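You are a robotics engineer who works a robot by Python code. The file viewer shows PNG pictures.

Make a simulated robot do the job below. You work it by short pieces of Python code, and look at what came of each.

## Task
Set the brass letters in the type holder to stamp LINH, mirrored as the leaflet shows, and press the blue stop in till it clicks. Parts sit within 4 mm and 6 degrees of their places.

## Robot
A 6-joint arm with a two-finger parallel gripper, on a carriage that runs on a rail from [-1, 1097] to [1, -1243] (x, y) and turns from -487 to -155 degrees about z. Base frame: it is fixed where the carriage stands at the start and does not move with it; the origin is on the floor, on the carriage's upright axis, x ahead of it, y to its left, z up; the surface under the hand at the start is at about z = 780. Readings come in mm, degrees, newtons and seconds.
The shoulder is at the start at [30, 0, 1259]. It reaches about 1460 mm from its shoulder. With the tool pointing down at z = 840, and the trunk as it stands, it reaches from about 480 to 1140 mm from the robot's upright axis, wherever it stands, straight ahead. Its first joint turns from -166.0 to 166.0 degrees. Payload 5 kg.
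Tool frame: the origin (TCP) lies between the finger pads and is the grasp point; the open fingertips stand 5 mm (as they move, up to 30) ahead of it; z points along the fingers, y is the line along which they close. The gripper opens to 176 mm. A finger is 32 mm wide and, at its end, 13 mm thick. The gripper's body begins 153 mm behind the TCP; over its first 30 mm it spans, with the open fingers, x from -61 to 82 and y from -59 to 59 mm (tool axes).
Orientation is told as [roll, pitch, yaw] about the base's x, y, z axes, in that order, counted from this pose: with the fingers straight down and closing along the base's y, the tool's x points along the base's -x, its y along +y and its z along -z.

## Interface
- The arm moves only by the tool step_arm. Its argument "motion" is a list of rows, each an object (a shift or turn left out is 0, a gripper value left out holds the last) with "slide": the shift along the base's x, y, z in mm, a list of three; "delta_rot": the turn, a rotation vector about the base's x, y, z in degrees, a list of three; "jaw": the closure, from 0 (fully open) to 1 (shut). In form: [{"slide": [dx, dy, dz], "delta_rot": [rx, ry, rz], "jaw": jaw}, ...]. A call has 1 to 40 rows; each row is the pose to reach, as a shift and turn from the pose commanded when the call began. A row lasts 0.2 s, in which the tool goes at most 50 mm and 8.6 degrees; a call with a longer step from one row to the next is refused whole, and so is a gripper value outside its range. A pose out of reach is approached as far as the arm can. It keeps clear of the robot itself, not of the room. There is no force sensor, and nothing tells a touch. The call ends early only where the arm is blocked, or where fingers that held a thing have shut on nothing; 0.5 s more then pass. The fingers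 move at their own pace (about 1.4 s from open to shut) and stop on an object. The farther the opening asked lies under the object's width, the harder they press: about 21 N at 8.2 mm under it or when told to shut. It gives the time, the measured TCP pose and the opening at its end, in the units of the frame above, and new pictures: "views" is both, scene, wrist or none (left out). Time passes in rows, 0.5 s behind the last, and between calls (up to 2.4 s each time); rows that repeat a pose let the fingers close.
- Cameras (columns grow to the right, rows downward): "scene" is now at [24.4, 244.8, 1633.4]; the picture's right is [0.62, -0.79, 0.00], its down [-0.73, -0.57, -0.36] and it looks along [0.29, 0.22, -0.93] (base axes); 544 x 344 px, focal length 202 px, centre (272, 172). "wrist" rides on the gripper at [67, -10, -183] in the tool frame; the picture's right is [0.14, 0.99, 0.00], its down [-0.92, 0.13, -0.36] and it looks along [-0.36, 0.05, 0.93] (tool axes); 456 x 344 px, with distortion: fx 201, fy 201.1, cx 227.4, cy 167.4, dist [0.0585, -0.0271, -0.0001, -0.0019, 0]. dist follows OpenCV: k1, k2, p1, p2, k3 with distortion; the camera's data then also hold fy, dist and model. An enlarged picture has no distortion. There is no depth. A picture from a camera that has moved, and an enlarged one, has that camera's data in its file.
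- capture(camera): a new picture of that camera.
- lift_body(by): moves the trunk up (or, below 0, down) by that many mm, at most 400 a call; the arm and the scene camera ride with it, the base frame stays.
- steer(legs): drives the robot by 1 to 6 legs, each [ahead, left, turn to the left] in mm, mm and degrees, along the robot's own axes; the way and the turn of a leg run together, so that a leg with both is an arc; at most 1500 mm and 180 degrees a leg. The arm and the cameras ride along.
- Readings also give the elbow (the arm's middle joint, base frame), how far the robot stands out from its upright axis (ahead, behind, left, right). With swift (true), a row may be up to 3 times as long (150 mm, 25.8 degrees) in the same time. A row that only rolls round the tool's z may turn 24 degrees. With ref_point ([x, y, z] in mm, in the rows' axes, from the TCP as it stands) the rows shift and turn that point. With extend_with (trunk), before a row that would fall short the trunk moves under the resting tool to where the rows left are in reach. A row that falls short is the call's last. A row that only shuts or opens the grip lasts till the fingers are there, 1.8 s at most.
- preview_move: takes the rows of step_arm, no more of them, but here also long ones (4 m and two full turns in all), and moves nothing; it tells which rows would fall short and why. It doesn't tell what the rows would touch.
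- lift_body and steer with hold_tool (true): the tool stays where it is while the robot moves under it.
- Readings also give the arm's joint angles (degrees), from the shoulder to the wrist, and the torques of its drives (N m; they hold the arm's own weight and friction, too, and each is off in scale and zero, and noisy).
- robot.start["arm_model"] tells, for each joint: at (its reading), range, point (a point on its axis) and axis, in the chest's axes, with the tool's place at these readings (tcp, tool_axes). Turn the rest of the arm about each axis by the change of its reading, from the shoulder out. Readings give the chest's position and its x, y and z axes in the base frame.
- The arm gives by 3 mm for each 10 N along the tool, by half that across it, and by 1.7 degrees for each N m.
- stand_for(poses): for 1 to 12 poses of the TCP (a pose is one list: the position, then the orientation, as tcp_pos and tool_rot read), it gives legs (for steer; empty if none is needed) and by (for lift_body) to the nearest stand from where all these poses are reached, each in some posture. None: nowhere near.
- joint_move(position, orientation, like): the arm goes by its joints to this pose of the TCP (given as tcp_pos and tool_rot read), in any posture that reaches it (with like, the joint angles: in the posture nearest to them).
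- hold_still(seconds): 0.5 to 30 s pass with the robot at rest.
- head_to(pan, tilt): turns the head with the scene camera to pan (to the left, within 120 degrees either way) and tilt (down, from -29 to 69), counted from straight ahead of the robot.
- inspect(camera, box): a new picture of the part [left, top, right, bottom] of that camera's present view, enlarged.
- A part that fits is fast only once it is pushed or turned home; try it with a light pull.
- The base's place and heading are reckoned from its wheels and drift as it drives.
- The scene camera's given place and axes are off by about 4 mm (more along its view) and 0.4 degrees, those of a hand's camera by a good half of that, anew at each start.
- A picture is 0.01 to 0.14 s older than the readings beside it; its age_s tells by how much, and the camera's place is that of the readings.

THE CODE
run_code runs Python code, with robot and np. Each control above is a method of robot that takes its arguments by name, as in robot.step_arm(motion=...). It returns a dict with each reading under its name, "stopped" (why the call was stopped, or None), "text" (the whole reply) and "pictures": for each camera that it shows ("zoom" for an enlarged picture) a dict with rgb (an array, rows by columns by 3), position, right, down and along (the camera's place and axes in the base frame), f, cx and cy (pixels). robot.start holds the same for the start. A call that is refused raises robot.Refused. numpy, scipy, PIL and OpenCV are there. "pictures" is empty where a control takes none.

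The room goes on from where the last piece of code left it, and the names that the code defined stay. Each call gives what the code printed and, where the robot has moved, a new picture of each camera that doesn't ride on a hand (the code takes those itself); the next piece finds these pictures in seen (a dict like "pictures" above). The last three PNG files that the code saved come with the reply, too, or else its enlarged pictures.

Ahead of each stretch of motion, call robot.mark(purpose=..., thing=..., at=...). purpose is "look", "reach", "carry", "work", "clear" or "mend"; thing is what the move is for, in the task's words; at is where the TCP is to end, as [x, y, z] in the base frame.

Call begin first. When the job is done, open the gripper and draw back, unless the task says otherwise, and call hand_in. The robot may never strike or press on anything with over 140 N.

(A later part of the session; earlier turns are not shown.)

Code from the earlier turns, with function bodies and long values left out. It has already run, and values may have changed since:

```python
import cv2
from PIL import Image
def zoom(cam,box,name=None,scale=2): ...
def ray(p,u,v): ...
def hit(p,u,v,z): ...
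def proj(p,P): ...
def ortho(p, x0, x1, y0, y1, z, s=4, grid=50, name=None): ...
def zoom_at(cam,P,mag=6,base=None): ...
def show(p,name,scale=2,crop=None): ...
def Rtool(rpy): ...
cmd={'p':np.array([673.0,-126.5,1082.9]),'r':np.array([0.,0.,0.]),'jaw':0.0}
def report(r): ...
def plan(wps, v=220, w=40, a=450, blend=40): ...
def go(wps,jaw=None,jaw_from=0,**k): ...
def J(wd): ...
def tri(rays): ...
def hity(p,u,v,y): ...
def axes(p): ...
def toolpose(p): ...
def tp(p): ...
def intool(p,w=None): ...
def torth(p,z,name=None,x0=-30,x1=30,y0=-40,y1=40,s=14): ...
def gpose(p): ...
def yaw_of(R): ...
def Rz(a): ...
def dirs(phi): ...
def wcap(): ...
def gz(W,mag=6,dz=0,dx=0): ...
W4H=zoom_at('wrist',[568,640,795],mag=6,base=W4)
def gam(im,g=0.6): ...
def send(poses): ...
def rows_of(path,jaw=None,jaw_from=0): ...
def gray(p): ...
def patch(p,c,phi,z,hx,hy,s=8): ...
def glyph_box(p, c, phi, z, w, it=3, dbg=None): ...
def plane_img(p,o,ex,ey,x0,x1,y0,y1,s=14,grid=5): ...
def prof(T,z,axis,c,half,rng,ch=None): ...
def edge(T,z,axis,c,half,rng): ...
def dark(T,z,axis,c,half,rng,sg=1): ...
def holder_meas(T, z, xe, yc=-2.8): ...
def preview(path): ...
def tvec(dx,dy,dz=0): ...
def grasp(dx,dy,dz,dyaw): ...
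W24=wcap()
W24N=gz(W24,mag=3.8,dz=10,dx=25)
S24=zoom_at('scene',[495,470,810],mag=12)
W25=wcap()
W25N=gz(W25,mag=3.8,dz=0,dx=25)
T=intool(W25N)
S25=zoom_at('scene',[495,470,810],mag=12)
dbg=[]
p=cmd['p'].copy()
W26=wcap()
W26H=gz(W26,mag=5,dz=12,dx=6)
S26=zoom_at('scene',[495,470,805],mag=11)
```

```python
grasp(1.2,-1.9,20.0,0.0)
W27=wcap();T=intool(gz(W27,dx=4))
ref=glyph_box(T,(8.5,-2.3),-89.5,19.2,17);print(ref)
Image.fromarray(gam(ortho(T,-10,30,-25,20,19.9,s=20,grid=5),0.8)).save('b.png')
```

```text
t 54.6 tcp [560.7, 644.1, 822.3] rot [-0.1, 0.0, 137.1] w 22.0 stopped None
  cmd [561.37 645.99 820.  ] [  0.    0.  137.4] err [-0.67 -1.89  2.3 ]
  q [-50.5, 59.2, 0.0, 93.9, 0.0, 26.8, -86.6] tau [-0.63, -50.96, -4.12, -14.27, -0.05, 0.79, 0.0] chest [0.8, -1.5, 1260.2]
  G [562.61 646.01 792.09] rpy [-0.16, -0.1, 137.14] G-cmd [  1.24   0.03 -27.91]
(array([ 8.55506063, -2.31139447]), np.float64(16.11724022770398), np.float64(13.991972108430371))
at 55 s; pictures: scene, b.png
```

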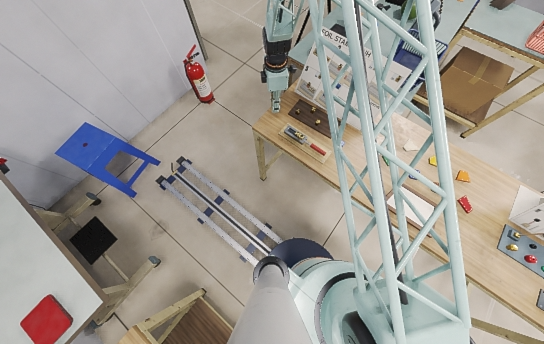

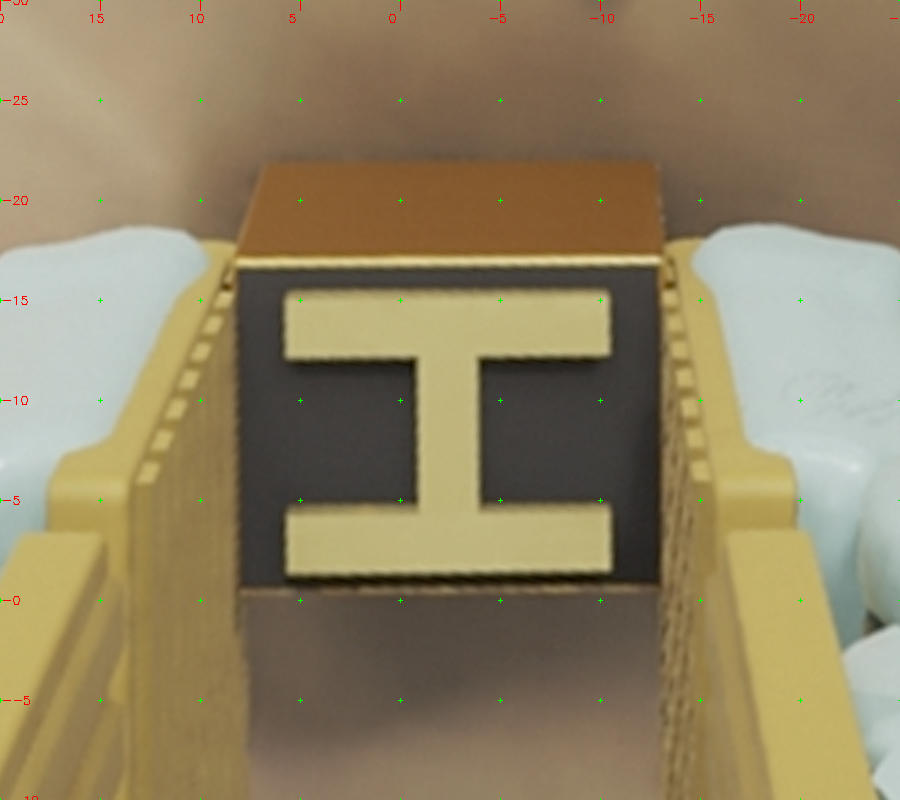

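```python
robot.mark(purpose='carry',thing='brass letter H',at=[500.2,492.4,835.6])
p=cmd['p'].copy()
go([[p[0],p[1],862,136],[500.2,496.5,862,90.35],[500.2,496.5,848.5,90.35]],v=80,w=30,a=110,blend=13)
W28=wcap()
print(ref,glyph_box(intool(gz(W28,dx=4)),(8.5,-2.3),-89.5,19.2,17))
holder_meas(intool(gz(W28,dz=15,dx=65)),44.5,78)
T=intool(gz(W28,mag=3,dz=10,dx=35))
Image.fromarray(gam(ortho(T,-12,84,-30,26,44.5,s=11,grid=5),0.8)).save('b.png')
S28=zoom_at('scene',[495,475,810],mag=12); show(S28,'c.png')
print('N',glyph_box(intool(gz(W28,dx=20)),(30,-2.3),-89.5,33,18))
```

```text
t 58.4 tcp [499.4, 494.5, 847.0] rot [0.0, 0.1, 90.0] w 22.0 stopped None
  cmd [500.2 496.5 848.5] [ 0.    0.   90.35] err [-0.8 -2.  -1.5]
  q [-46.5, 51.4, 0.0, 115.9, -0.2, 12.9, -43.3] tau [-1.54, -47.97, -4.62, -10.88, -0.22, 1.28, -0.23] chest [0.8, -1.5, 1260.1]
  G [501.24 495.73 817.88] rpy [0.04, -0.06, 89.96] G-cmd [  1.04  -0.77 -30.62]
(array([ 8.55506063, -2.31139447]), np.float64(16.11724022770398), np.float64(13.991972108430371)) (array([ 8.55003514, -2.3093694 ]), np.float64(16.070757710809282), np.float64(13.870149946923835))
seams 10.09 -12.93 mid -1.42 w 23.02 outer 19.78 -22.7 42.48 end 77.28 77.6 inner end 65.92
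N (array([29.8260149 , -1.87770412]), np.float64(16.37592118576694), np.float64(15.08866758904498))
at 58 s; pictures: scene, b.png, c.png
```

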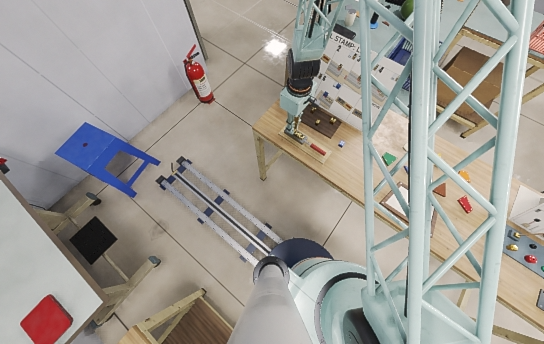

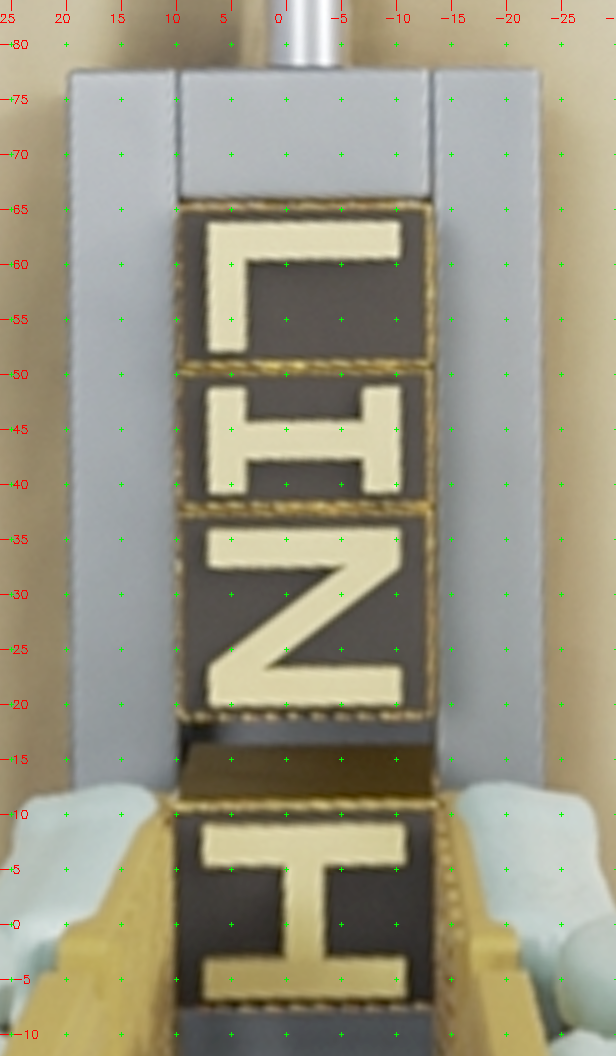

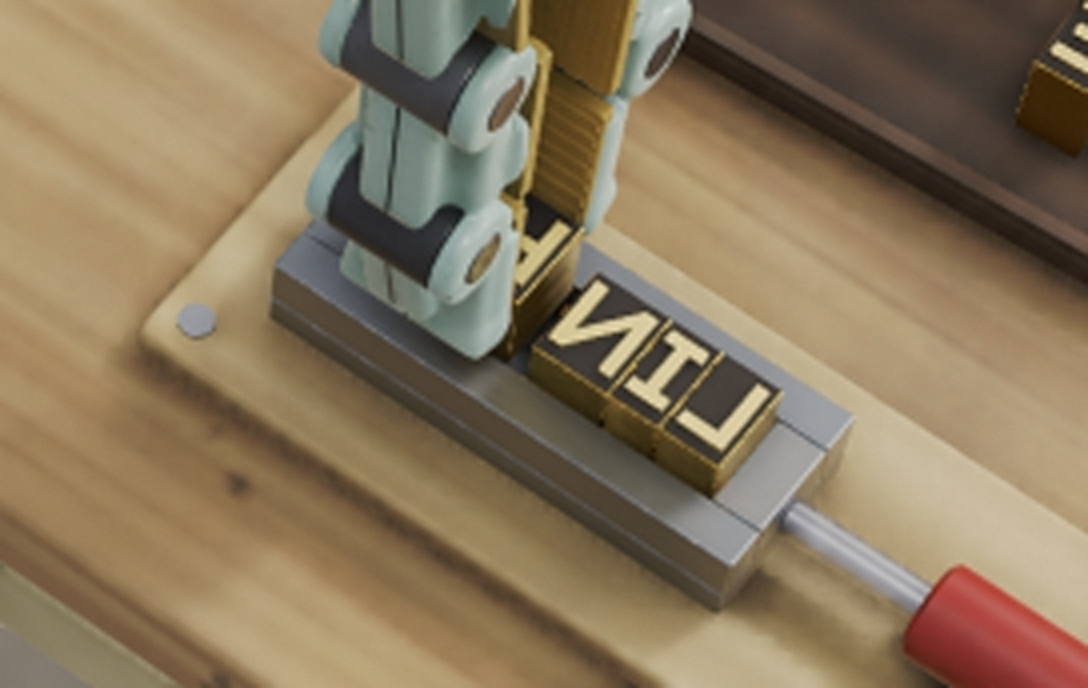

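```python
p=cmd['p'].copy()
send([(p+d,[0,0,90.35],None) for d in ([-0.35,-0.3,-0.2],[-0.5,-0.9,-1.2],[-0.5,-1.6,-3],[-0.5,-2.2,-4.8],[-0.5,-2.5,-5.8])])
W29=wcap()
print(glyph_box(intool(gz(W29,dx=4)),(8.5,-2.3),-89.5,19.2,17))
holder_meas(intool(gz(W29,dz=10,dx=65)),38,75)
T=intool(gz(W29,mag=3,dz=10,dx=35))
Image.fromarray(gam(ortho(T,-12,84,-30,26,38,s=11,grid=5),0.8)).save('b.png')
S29=zoom_at('scene',[495,475,810],mag=12); show(S29,'c.png')
print('N',glyph_box(intool(gz(W29,dx=20)),(27.5,-2.3),-89.5,26,18))
```

```text
t 59.5 tcp [499.2, 494.0, 843.0] rot [-0.1, 0.1, 90.1] w 22.0 stopped None
  cmd [499.7 494.  842.7] [ 0.    0.   90.35] err [-0.5  0.   0.3]
  q [-46.5, 51.7, 0.0, 116.1, -0.7, 12.2, -42.9] tau [-1.73, -44.06, -3.52, -5.46, 0.31, 2.03, 0.11] chest [0.9, -1.5, 1260.2]
  G [500.43 494.72 813.53] rpy [-0.12, 0.05, 90.06] G-cmd [  0.73   0.72 -29.17]
(array([ 8.58983484, -2.34774016]), np.float64(16.06739190116678), np.float64(13.866614625550024))
seams 8.97 -13.89 mid -2.46 w 22.86 outer 18.54 -23.54 42.08 end 75.88 76.16 inner end 64.62
N (array([28.94822791, -2.91520497]), np.float64(16.135584714713637), np.float64(14.859675567039908))
at 60 s; pictures: scene, b.png, c.png
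```

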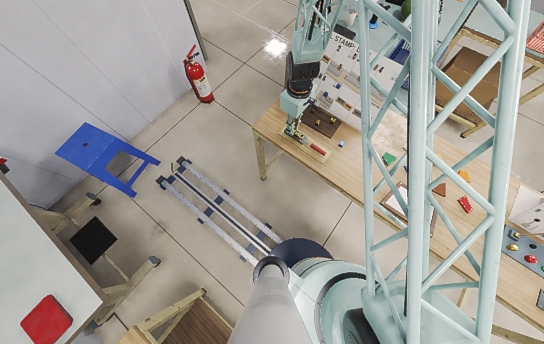

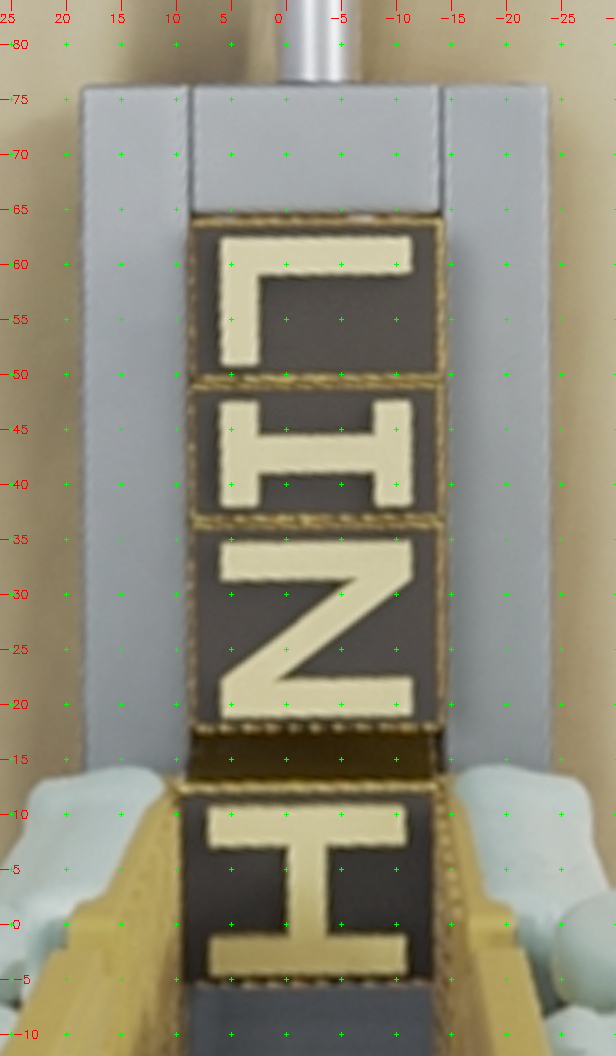

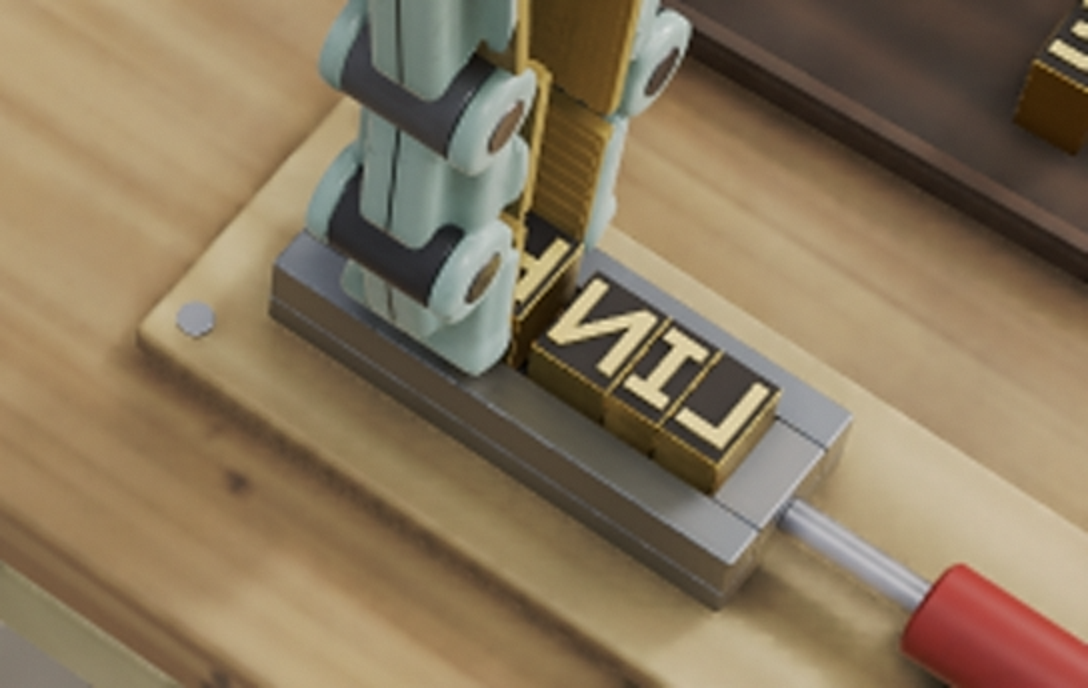

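```python
p=cmd['p'].copy()
go([[p[0]+0.5,p[1]-2.7,835.9,90.35]],v=14,a=50)
W30=wcap()
print(glyph_box(intool(gz(W30,dx=4)),(8.5,-2.3),-89.5,19.8,17))
print('N',glyph_box(intool(gz(W30,dx=20)),(26,-2.3),-89.5,19.8,18))
holder_meas(intool(gz(W30,dz=5,dx=65)),32,73.2)
T=intool(gz(W30,mag=2.6,dz=0,dx=22))
Image.fromarray(gam(ortho(T,-36,80,-30,26,20.6,s=9,grid=5),0.8)).save('b.png')
S30=zoom_at('scene',[495,475,810],mag=12); show(S30,'c.png')
```

```text
t 60.8 tcp [499.2, 490.7, 838.7] rot [0.0, 0.0, 90.1] w 22.0 stopped None
  cmd [500.2 491.3 835.9] [ 0.    0.   90.35] err [-1.  -0.6  2.8]
  q [-46.2, 52.2, 0.0, 116.3, -0.1, 11.6, -43.7] tau [-1.42, -43.94, -4.37, -6.9, 0.46, 0.89, -0.41] chest [0.7, -1.6, 1260.2]
  G [500.55 490.53 807.18] rpy [-0.01, 0.02, 90.03] G-cmd [  0.35  -0.77 -28.72]
(array([ 8.39360479, -2.28834529]), np.float64(16.131202956989245), np.float64(13.86469867336622))
N (array([25.77962278, -2.70981491]), np.float64(16.160906578729204), np.float64(14.880277486789115))
seams 9.25 -13.61 mid -2.18 w 22.86 outer 18.86 -23.3 42.16 end 72.28 72.6 inner end 60.76
at 61 s; pictures: scene, b.png, c.png
```

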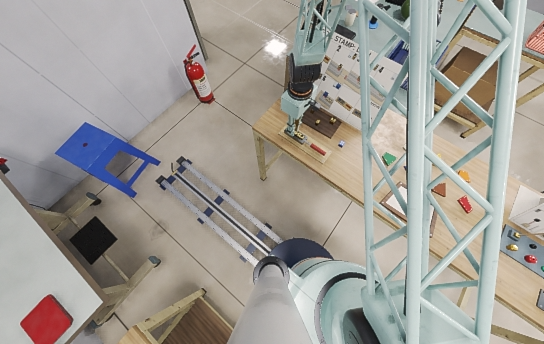

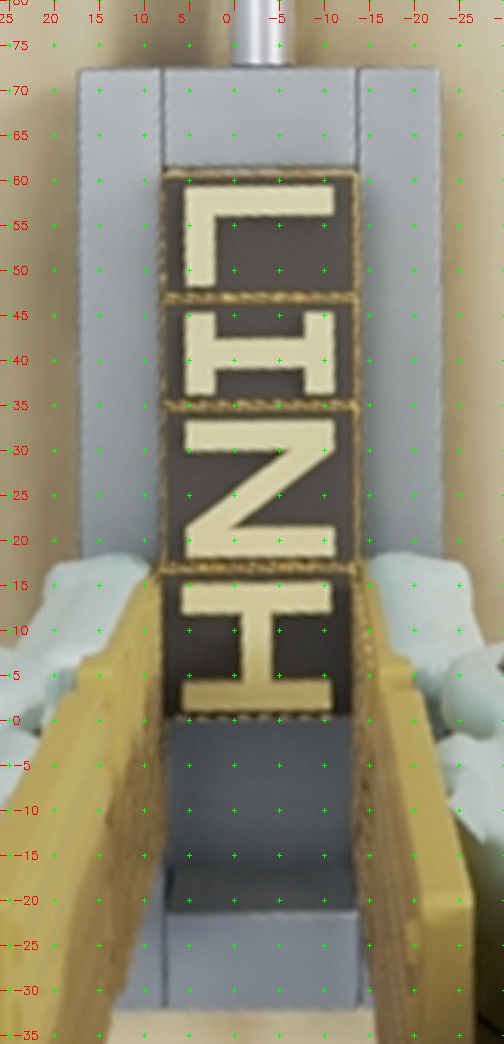

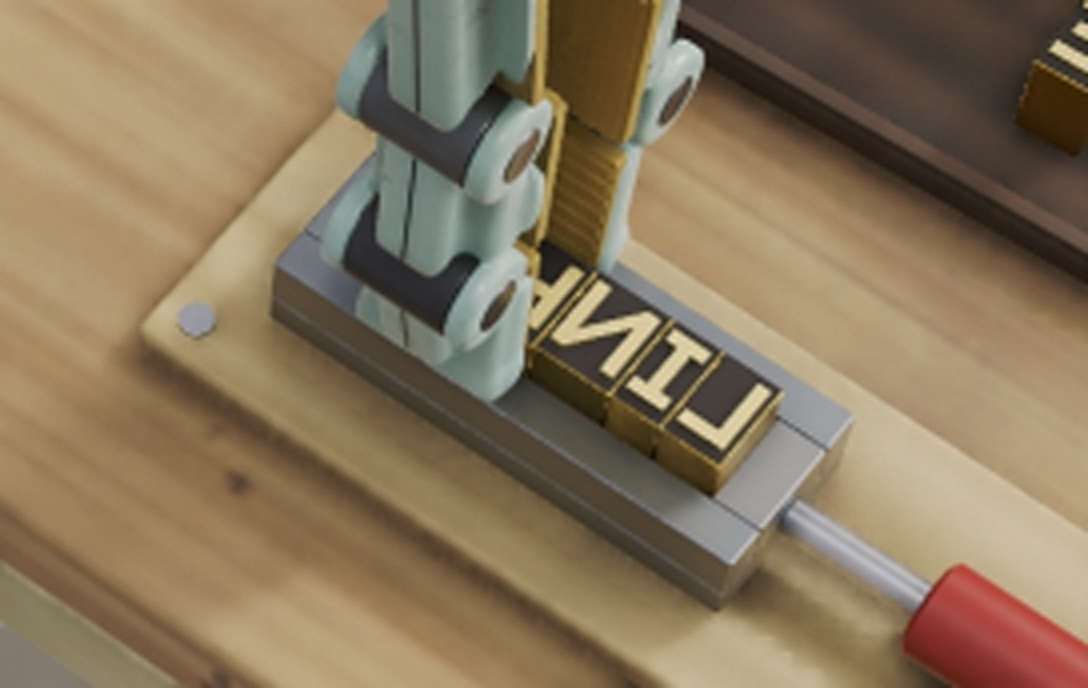

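```python
p=cmd['p'].copy()
robot.mark(purpose='clear',thing='brass letter H',at=[float(p[0]),float(p[1]),868.0])
send([(p,[0,0,90.35],J(33))])
W31=wcap(); W31g=gz(W31,mag=4,dz=0,dx=-5)
robot.mark(purpose='reach',thing='blue stop',at=[601.8,274.8,820.6])
go([[p[0],p[1],872,88.5],[601.8,274.8,872,6],[601.8,274.8,839,3.9]],v=150,w=40,a=220,blend=17)
W32=wcap();W32S=gz(W32,mag=5,dz=12,dx=6)
Image.fromarray(gam(ortho(intool(W32S),-20,30,-30,26,41,s=20,grid=5),0.9)).save('b.png')
S32=zoom_at('scene',[495,470,805],mag=11); ortho(S32,465,540,405,545,815.5,s=7,grid=10,name='a.png');
S32b=zoom_at('scene',[600,275,805],mag=12); show(S32b,'c.png')
```

```text
t 61.6 tcp [499.1, 490.5, 838.4] rot [0.0, 0.1, 90.0] w 33.3 stopped None
  cmd [500.2 491.3 835.9] [ 0.    0.   90.35] err [-1.1 -0.8  2.5]
  q [-46.3, 52.2, 0.0, 116.3, -0.4, 11.6, -43.3] tau [-0.48, -45.62, -3.74, -7.35, -0.09, 0.87, -0.09] chest [0.7, -1.6, 1260.2]
  G [500.41 490.3  806.8 ] rpy [-0.02, 0.08, 89.93] G-cmd [  0.21  -1.   -29.1 ]
t 65.2 tcp [601.8, 273.2, 839.1] rot [-0.1, 0.0, 4.1] w 33.3 stopped None
  cmd [601.8 274.8 839. ] [0.  0.  3.9] err [ 0.  -1.6  0.1]
  q [-25.5, 50.9, 0.0, 122.2, 0.0, 6.8, 21.5] tau [-1.41, -43.78, -4.25, -4.98, -0.24, 0.78, 0.11] chest [1.0, -1.5, 1260.2]
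  G [602.5  270.49 808.65] rpy [-0.03, -0.05, 4.02] G-cmd [  0.7   -4.31 -30.35]
at 65 s; pictures: scene, b.png, a.png, c.png
```

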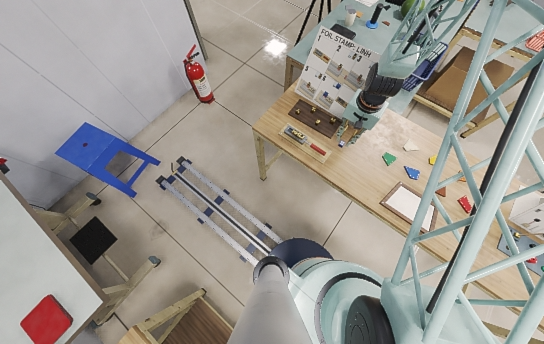

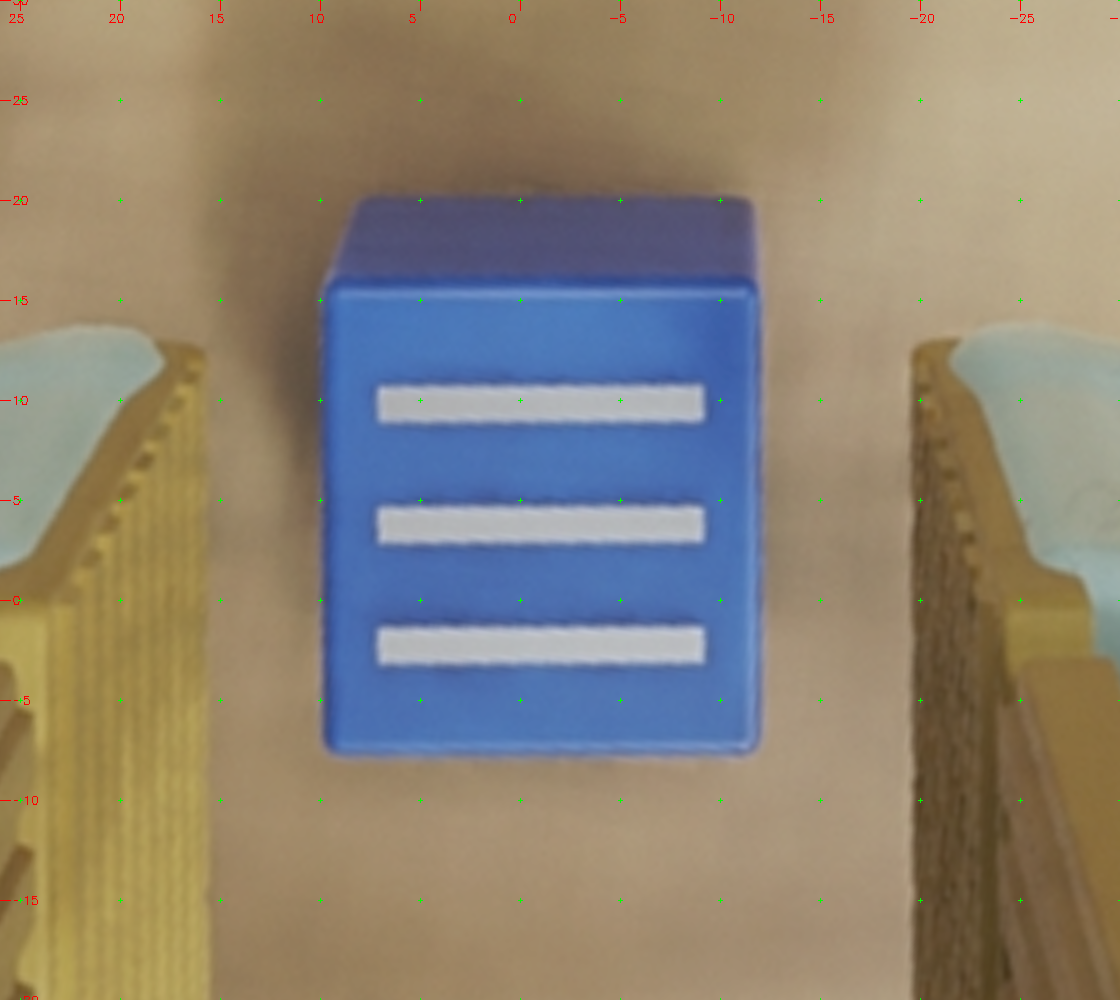

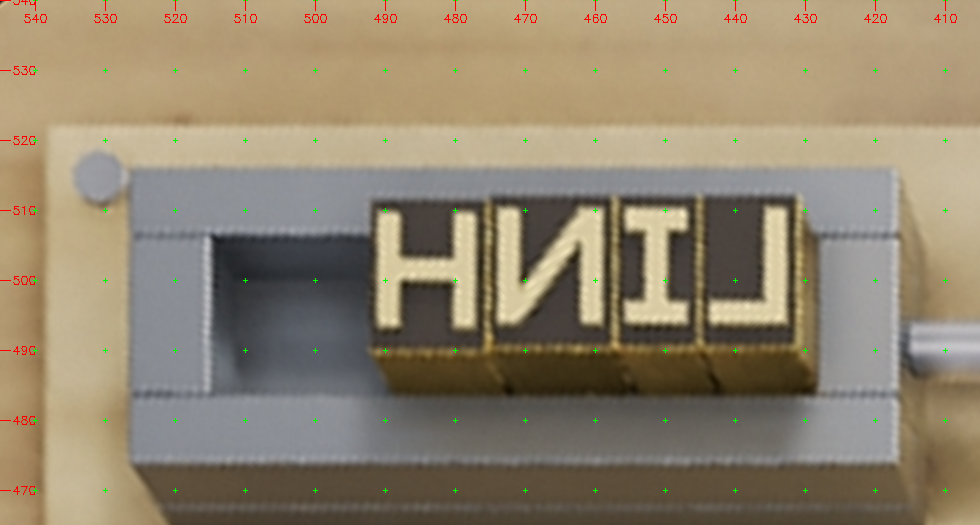

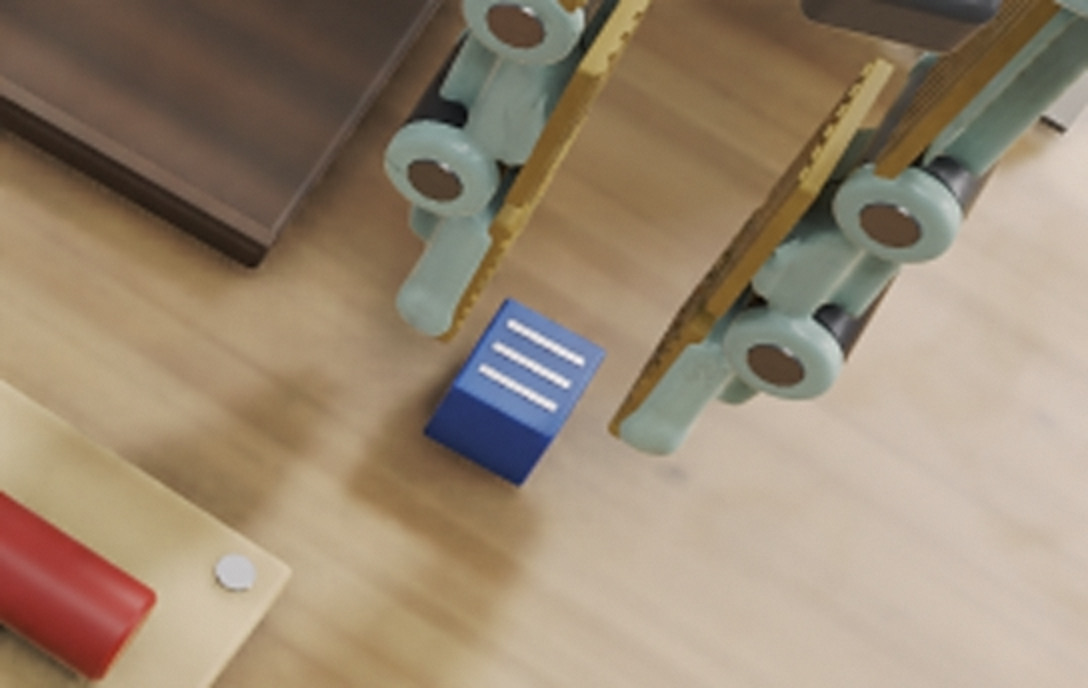

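```python
def stop_meas(T,z,c):
    s=16;hx,hy=9.5,10
    im=patch(T,c,0,z,hx,hy,s).astype(np.float32)[...,0]
    th=(np.percentile(im,30)+np.percentile(im,92))/2
    m=(im>th); H,Wd=m.shape
    rr,cc=np.nonzero(m); cx=c[0]+hx-rr.mean()/s; cy=c[1]+hy-cc.mean()/s
    n,lab,st,cen=cv2.connectedComponentsWithStats(m.astype(np.uint8)); idx=1+np.argsort(-st[1:,4])[:3]
    pitch=(cen[idx,1].max()-cen[idx,1].min())/s
    ln=np.median(m.sum(1)[m.sum(1)>14*s])/s
    print('stop centre %.2f %.2f  span %.3f len %.2f'%(cx,cy,pitch,ln)); return np.array([cx,cy]),pitch,ln
stop_meas(intool(gz(W32,dz=12,dx=4)),40.7,(4,-1.1))
grasp(-1.1,1.2,18.8,0.35)
W33=wcap();T=intool(gz(W33,dx=4))
ref=stop_meas(T,21.9,(5,-2.3))
Image.fromarray(gam(ortho(T,-15,30,-25,20,22.2,s=20,grid=5),0.8)).save('b.png')
S33=zoom_at('scene',[600,275,805],mag=14); show(S33,'c.png')
```

```text
stop centre 3.75 -0.90  span 12.042 len 16.25
t 67.4 tcp [602.1, 275.2, 820.7] rot [-0.1, -0.1, 4.1] w 22.4 stopped None
  cmd [602.82 276.07 820.2 ] [0.   0.   4.25] err [-0.72 -0.87  0.5 ]
  q [-25.7, 52.6, 0.0, 121.7, -0.3, 5.6, 21.9] tau [-1.09, -45.26, -3.44, -5.95, -0.17, 0.89, -0.03] chest [0.8, -1.5, 1260.2]
  G [602.6  272.81 791.37] rpy [0.03, -0.14, 4.07] G-cmd [ -0.21  -3.26 -28.83]
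stop centre 4.38 -2.06  span 11.998 len 16.12
at 67 s; pictures: scene, b.png, c.png
```

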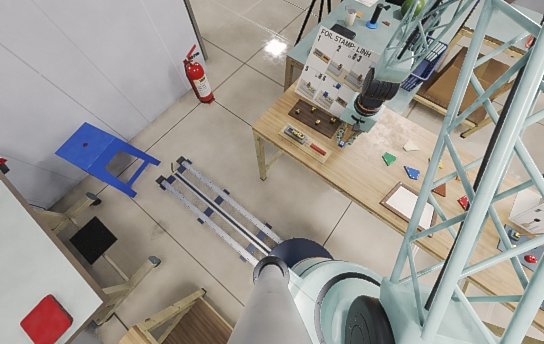

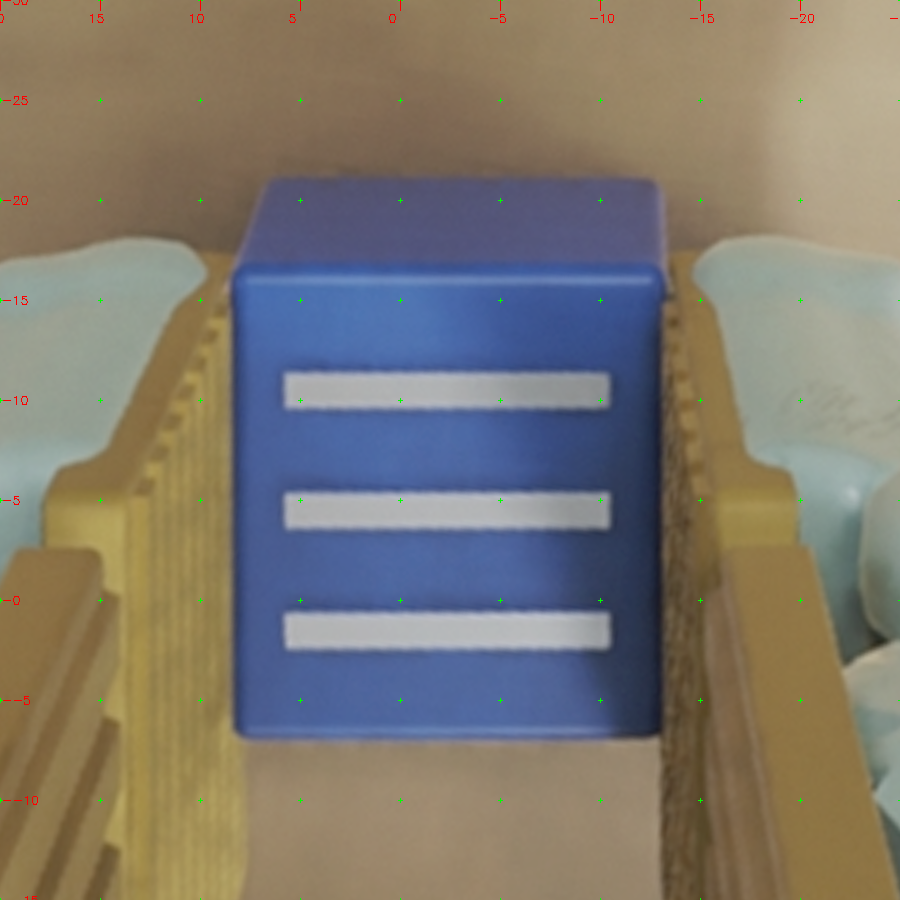

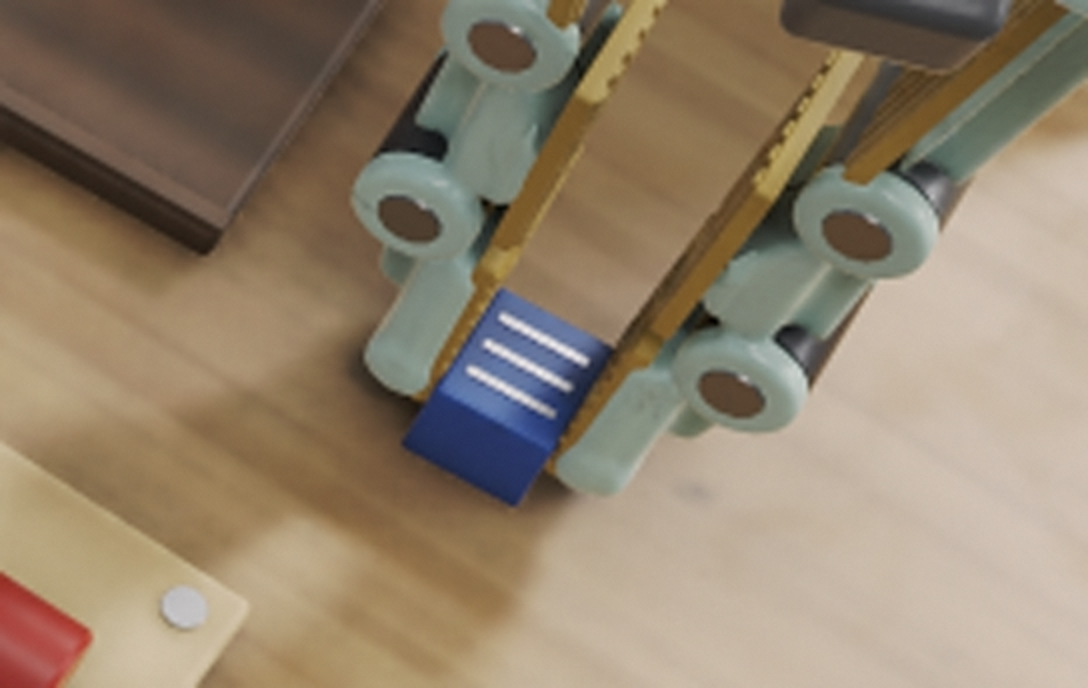

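```python
robot.mark(purpose='carry',thing='blue stop',at=[500.4,509.6,836.0])
p=cmd['p'].copy()
go([[p[0],p[1],866,6],[501.0,509.6,873,90.2],[501.0,509.6,861,90.2]],v=80,w=30,a=110,blend=12)
W34=wcap()
stop_meas(intool(gz(W34,dx=4)),21.9,(5,-2.3))
holder_meas(intool(gz(W34,dz=27,dx=80)),57,91,yc=-2.6)
print('H',glyph_box(intool(gz(W34,dz=15,dx=22)),(27,-2.8),-89.7,44.8,17))
T=intool(gz(W34,mag=2.6,dz=20,dx=30))
Image.fromarray(gam(ortho(T,-30,96,-30,26,57,s=9,grid=5),0.8)).save('b.png')
S34=zoom_at('scene',[495,485,815],mag=12); show(S34,'c.png')
```

```text
t 72.5 tcp [500.8, 507.9, 862.2] rot [0.2, -0.2, 89.8] w 22.4 stopped None
  cmd [501.  509.6 861. ] [ 0.   0.  90.2] err [-0.2 -1.7  1.2]
  q [-47.0, 50.4, 0.0, 114.9, 1.3, 14.6, -44.1] tau [-2.09, -45.71, -3.28, -9.75, -0.09, 0.96, -0.06] chest [1.0, -1.5, 1260.2]
  G [503.19 508.   832.8 ] rpy [0.13, -0.32, 89.83] G-cmd [  2.19  -1.6  -28.2 ]
stop centre 4.68 -2.32  span 12.003 len 16.19
seams 10.37 -12.57 mid -1.1 w 22.94 outer 20.02 -22.22 42.24 end 90.76 90.88 inner end 79.14
H (array([26.5184755 , -0.76390338]), np.float64(16.18995218810887), np.float64(13.866022388307684))
at 72 s; pictures: scene, b.png, c.png
```

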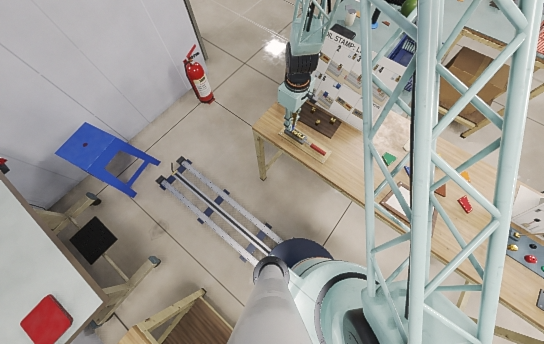

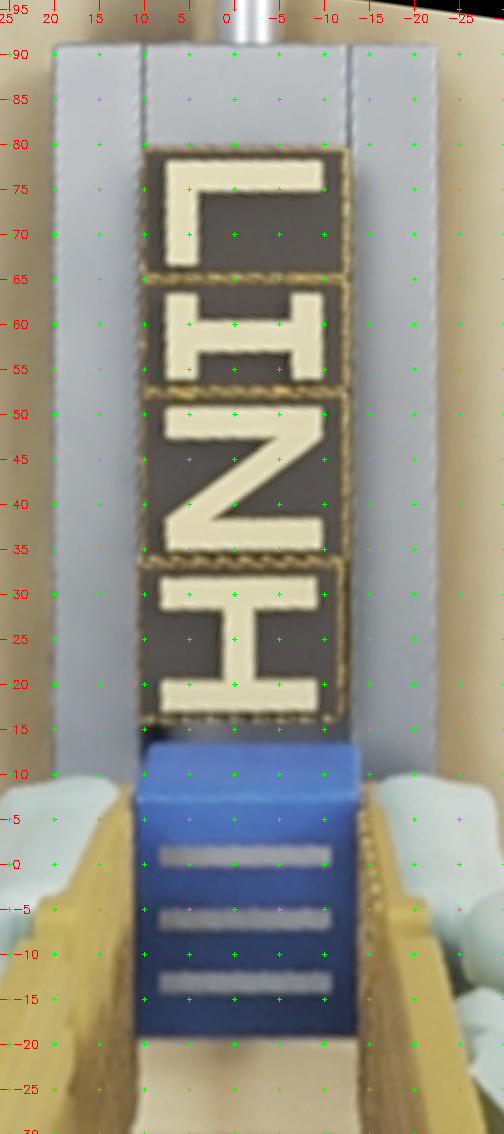

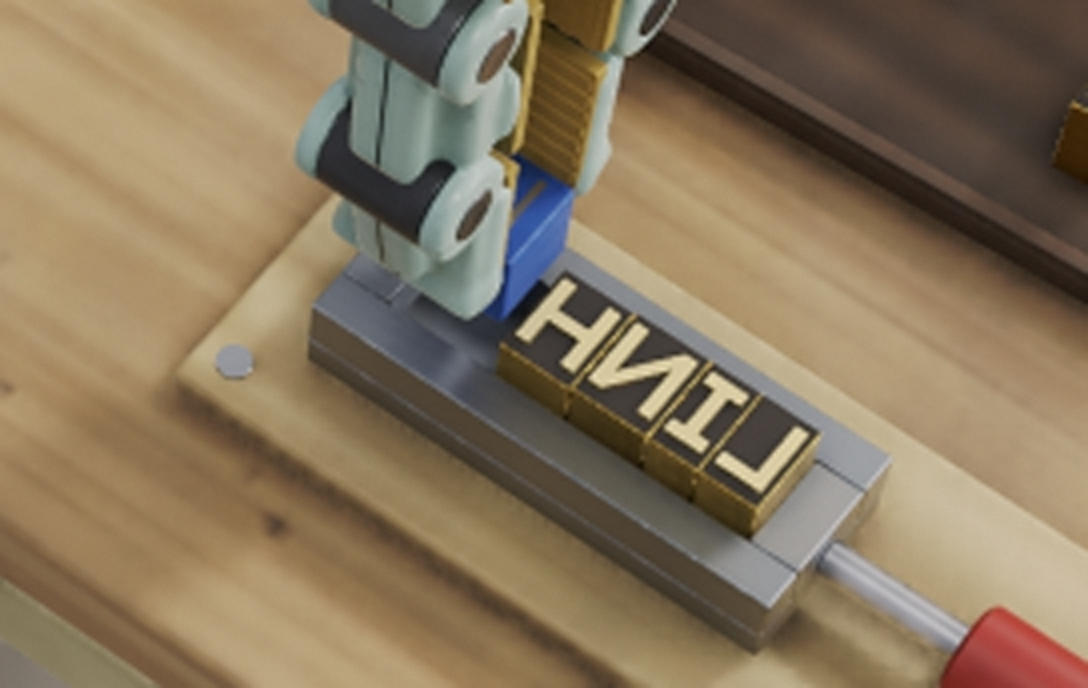

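```python
p=cmd['p'].copy()
go([[p[0]-1.1,p[1],847.8,90.3]],v=22,a=60)
W35=wcap()
stop_meas(intool(gz(W35,dx=4)),21.9,(5,-2.3))
holder_meas(intool(gz(W35,dz=14,dx=80)),43.8,91,yc=-2.3)
print('H',glyph_box(intool(gz(W35,dz=2,dx=22)),(26.5,-2),-89.7,31.6,17))
T=intool(gz(W35,mag=4,dz=10,dx=5))
Image.fromarray(gam(ortho(T,-30,40,-30,26,43.8,s=15,grid=5),0.8)).save('b.png')
S35=zoom_at('scene',[495,485,815],mag=12); show(S35,'c.png')
```

```text
t 73.8 tcp [499.0, 508.1, 846.3] rot [-0.1, 0.1, 90.2] w 22.4 stopped None
  cmd [499.9 509.6 847.8] [ 0.   0.  90.3] err [-0.9 -1.5 -1.5]
  q [-47.3, 51.6, 0.0, 114.7, -0.7, 13.7, -42.3] tau [-1.43, -45.87, -3.76, -9.41, 0.05, 0.77, 0.14] chest [0.9, -1.4, 1260.1]
  G [501.32 508.23 817.26] rpy [-0.0, 0.12, 90.29] G-cmd [  1.42  -1.37 -30.54]
stop centre 4.68 -2.32  span 12.004 len 16.19
seams 10.31 -12.71 mid -1.2 w 23.02 outer 19.96 -22.48 42.44 end 90.52 90.92 inner end 79.12
H (array([26.15404777, -1.50081128]), np.float64(16.296865224828935), np.float64(13.999963032817366))
at 74 s; pictures: scene, b.png, c.png
```

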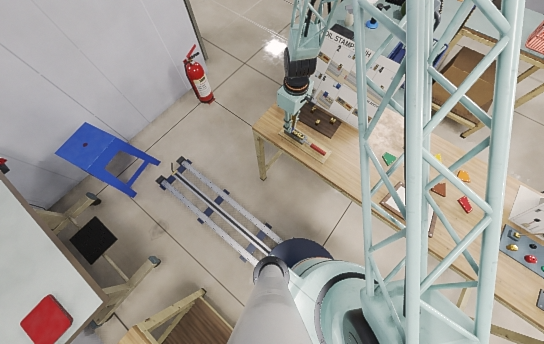

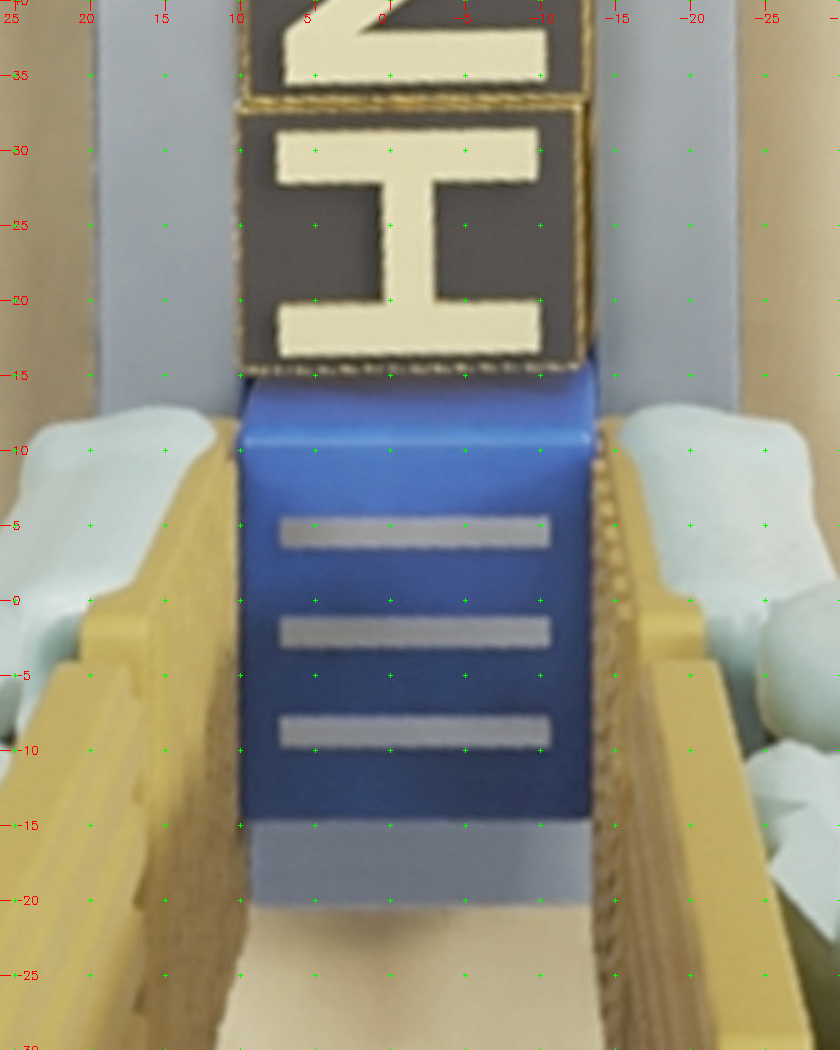

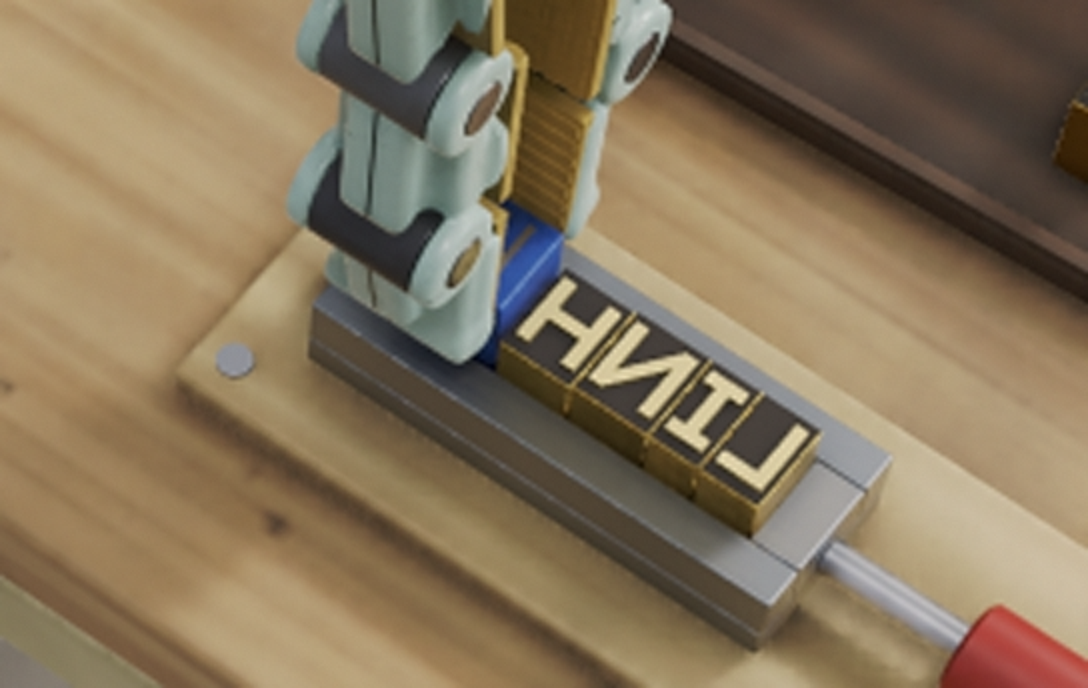

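```python
def look_stop(zh,name='b.png',sname='c.png'):
    W=wcap()
    s=stop_meas(intool(gz(W,dx=4)),21.9,(5,-2.3))
    holder_meas(intool(gz(W,dz=zh-29.3,dx=80)),zh,91,yc=-2.3)
    h=glyph_box(intool(gz(W,dz=zh-41.5,dx=22)),(26.5,-2),-89.7,zh-12.2,17);print('H',h)
    T=intool(gz(W,mag=4,dz=zh-33,dx=5))
    print('far end',edge(T,zh,0,-20.2,1.8,(-10,5)))
    Image.fromarray(gam(ortho(T,-30,40,-30,26,zh,s=13,grid=5),0.8)).save(name)
    S=zoom_at('scene',[495,485,815],mag=14); show(S,sname)
    return W,T,S
robot.mark(purpose='work',thing='blue stop',at=[499.7,509.8,835.0])
p=cmd['p'].copy()
send([(p+d,[0,0,90.0],None) for d in ([-0.2,0.1,-0.5],[-0.25,0.2,-2],[-0.25,0.2,-4],[-0.25,0.2,-5.6],[-0.25,0.2,-6.3])])
L36=look_stop(37)
```

```text
t 75.0 tcp [499.8, 509.9, 842.2] rot [-0.2, 0.2, 89.8] w 22.4 stopped None
  cmd [499.65 509.8  841.5 ] [ 0.  0. 90.] err [0.15 0.1  0.7 ]
  q [-47.4, 52.2, 0.0, 114.6, -0.8, 13.2, -41.7] tau [-2.19, -48.34, -4.02, -9.08, -0.05, 0.7, 0.03] chest [0.9, -1.4, 1260.1]
  G [501.1  509.27 811.04] rpy [-0.11, 0.04, 89.78] G-cmd [  1.45  -0.53 -30.46]
stop centre 4.68 -2.31  span 12.000 len 16.19
seams 8.87 -14.11 mid -2.62 w 22.98 outer 18.54 -23.86 42.4 end 91.08 91.24 inner end 79.64
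H (array([26.70094106, -2.38694738]), np.float64(16.259589442815248), np.float64(13.957281950333133))
far end -19.8
at 75 s; pictures: scene, b.png, c.png
```

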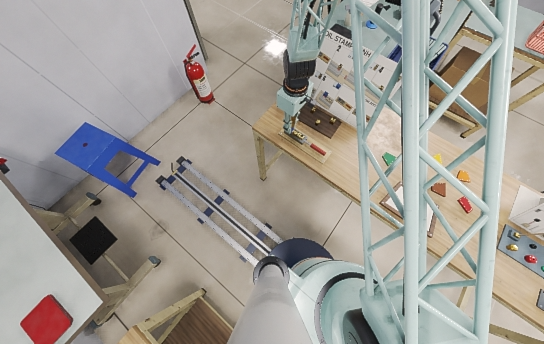

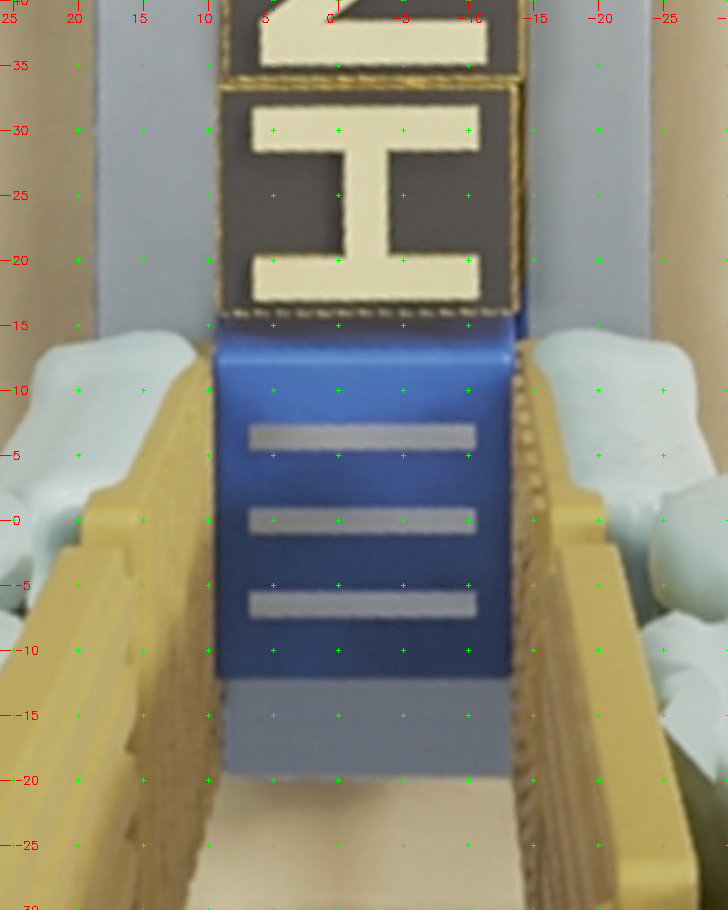

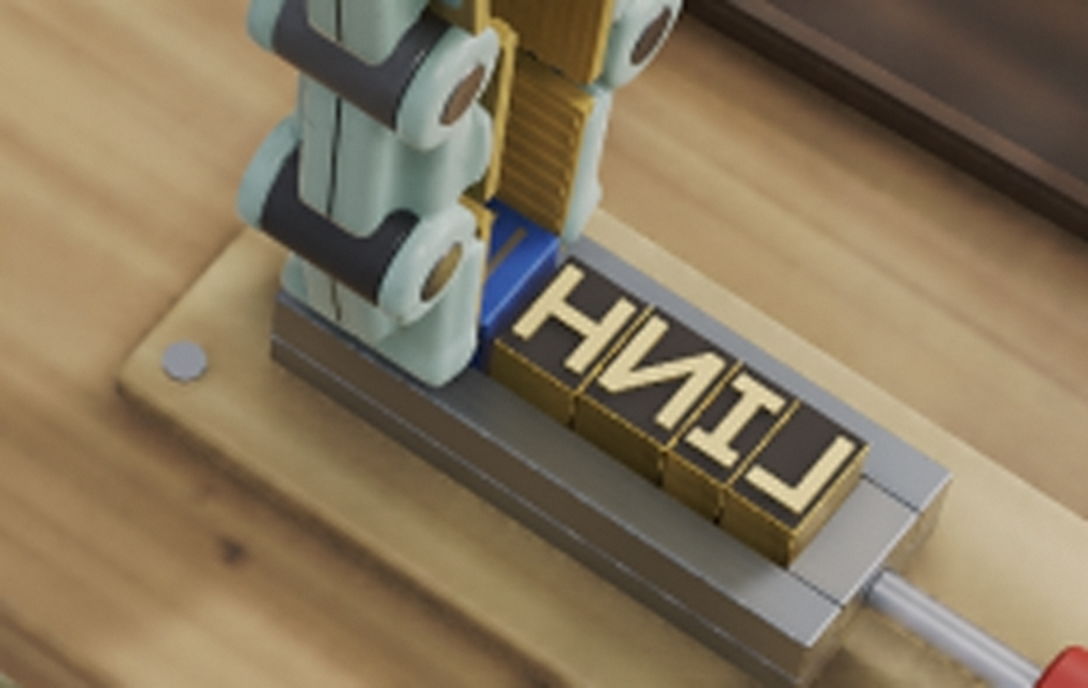

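```python
p=cmd['p'].copy()
go([[p[0]+0.3,p[1],833.0,90.0]],v=14,a=50)
L37=look_stop(32)
```

```text
t 76.1 tcp [499.7, 508.0, 837.9] rot [-0.1, 0.2, 89.8] w 22.4 stopped None
  cmd [499.95 509.8  833.  ] [ 0.  0. 90.] err [-0.25 -1.8   4.9 ]
  q [-47.3, 52.6, 0.0, 114.4, -0.2, 13.1, -42.3] tau [-0.68, -41.13, -2.99, -7.16, -0.25, 0.13, -0.09] chest [0.5, -2.0, 1260.3]
  G [502.13 509.54 807.53] rpy [-0.01, -0.03, 89.8] G-cmd [  2.18  -0.26 -25.47]
stop centre 4.71 -2.33  span 12.010 len 16.19
seams 9.11 -13.75 mid -2.32 w 22.86 outer 18.72 -23.48 42.2 end 90.68 90.84 inner end 79.24
H (array([26.57505472, -2.09475644]), np.float64(16.184759710335744), np.float64(13.870335386266536))
far end -19.64
at 76 s; pictures: scene, b.png, c.png
```

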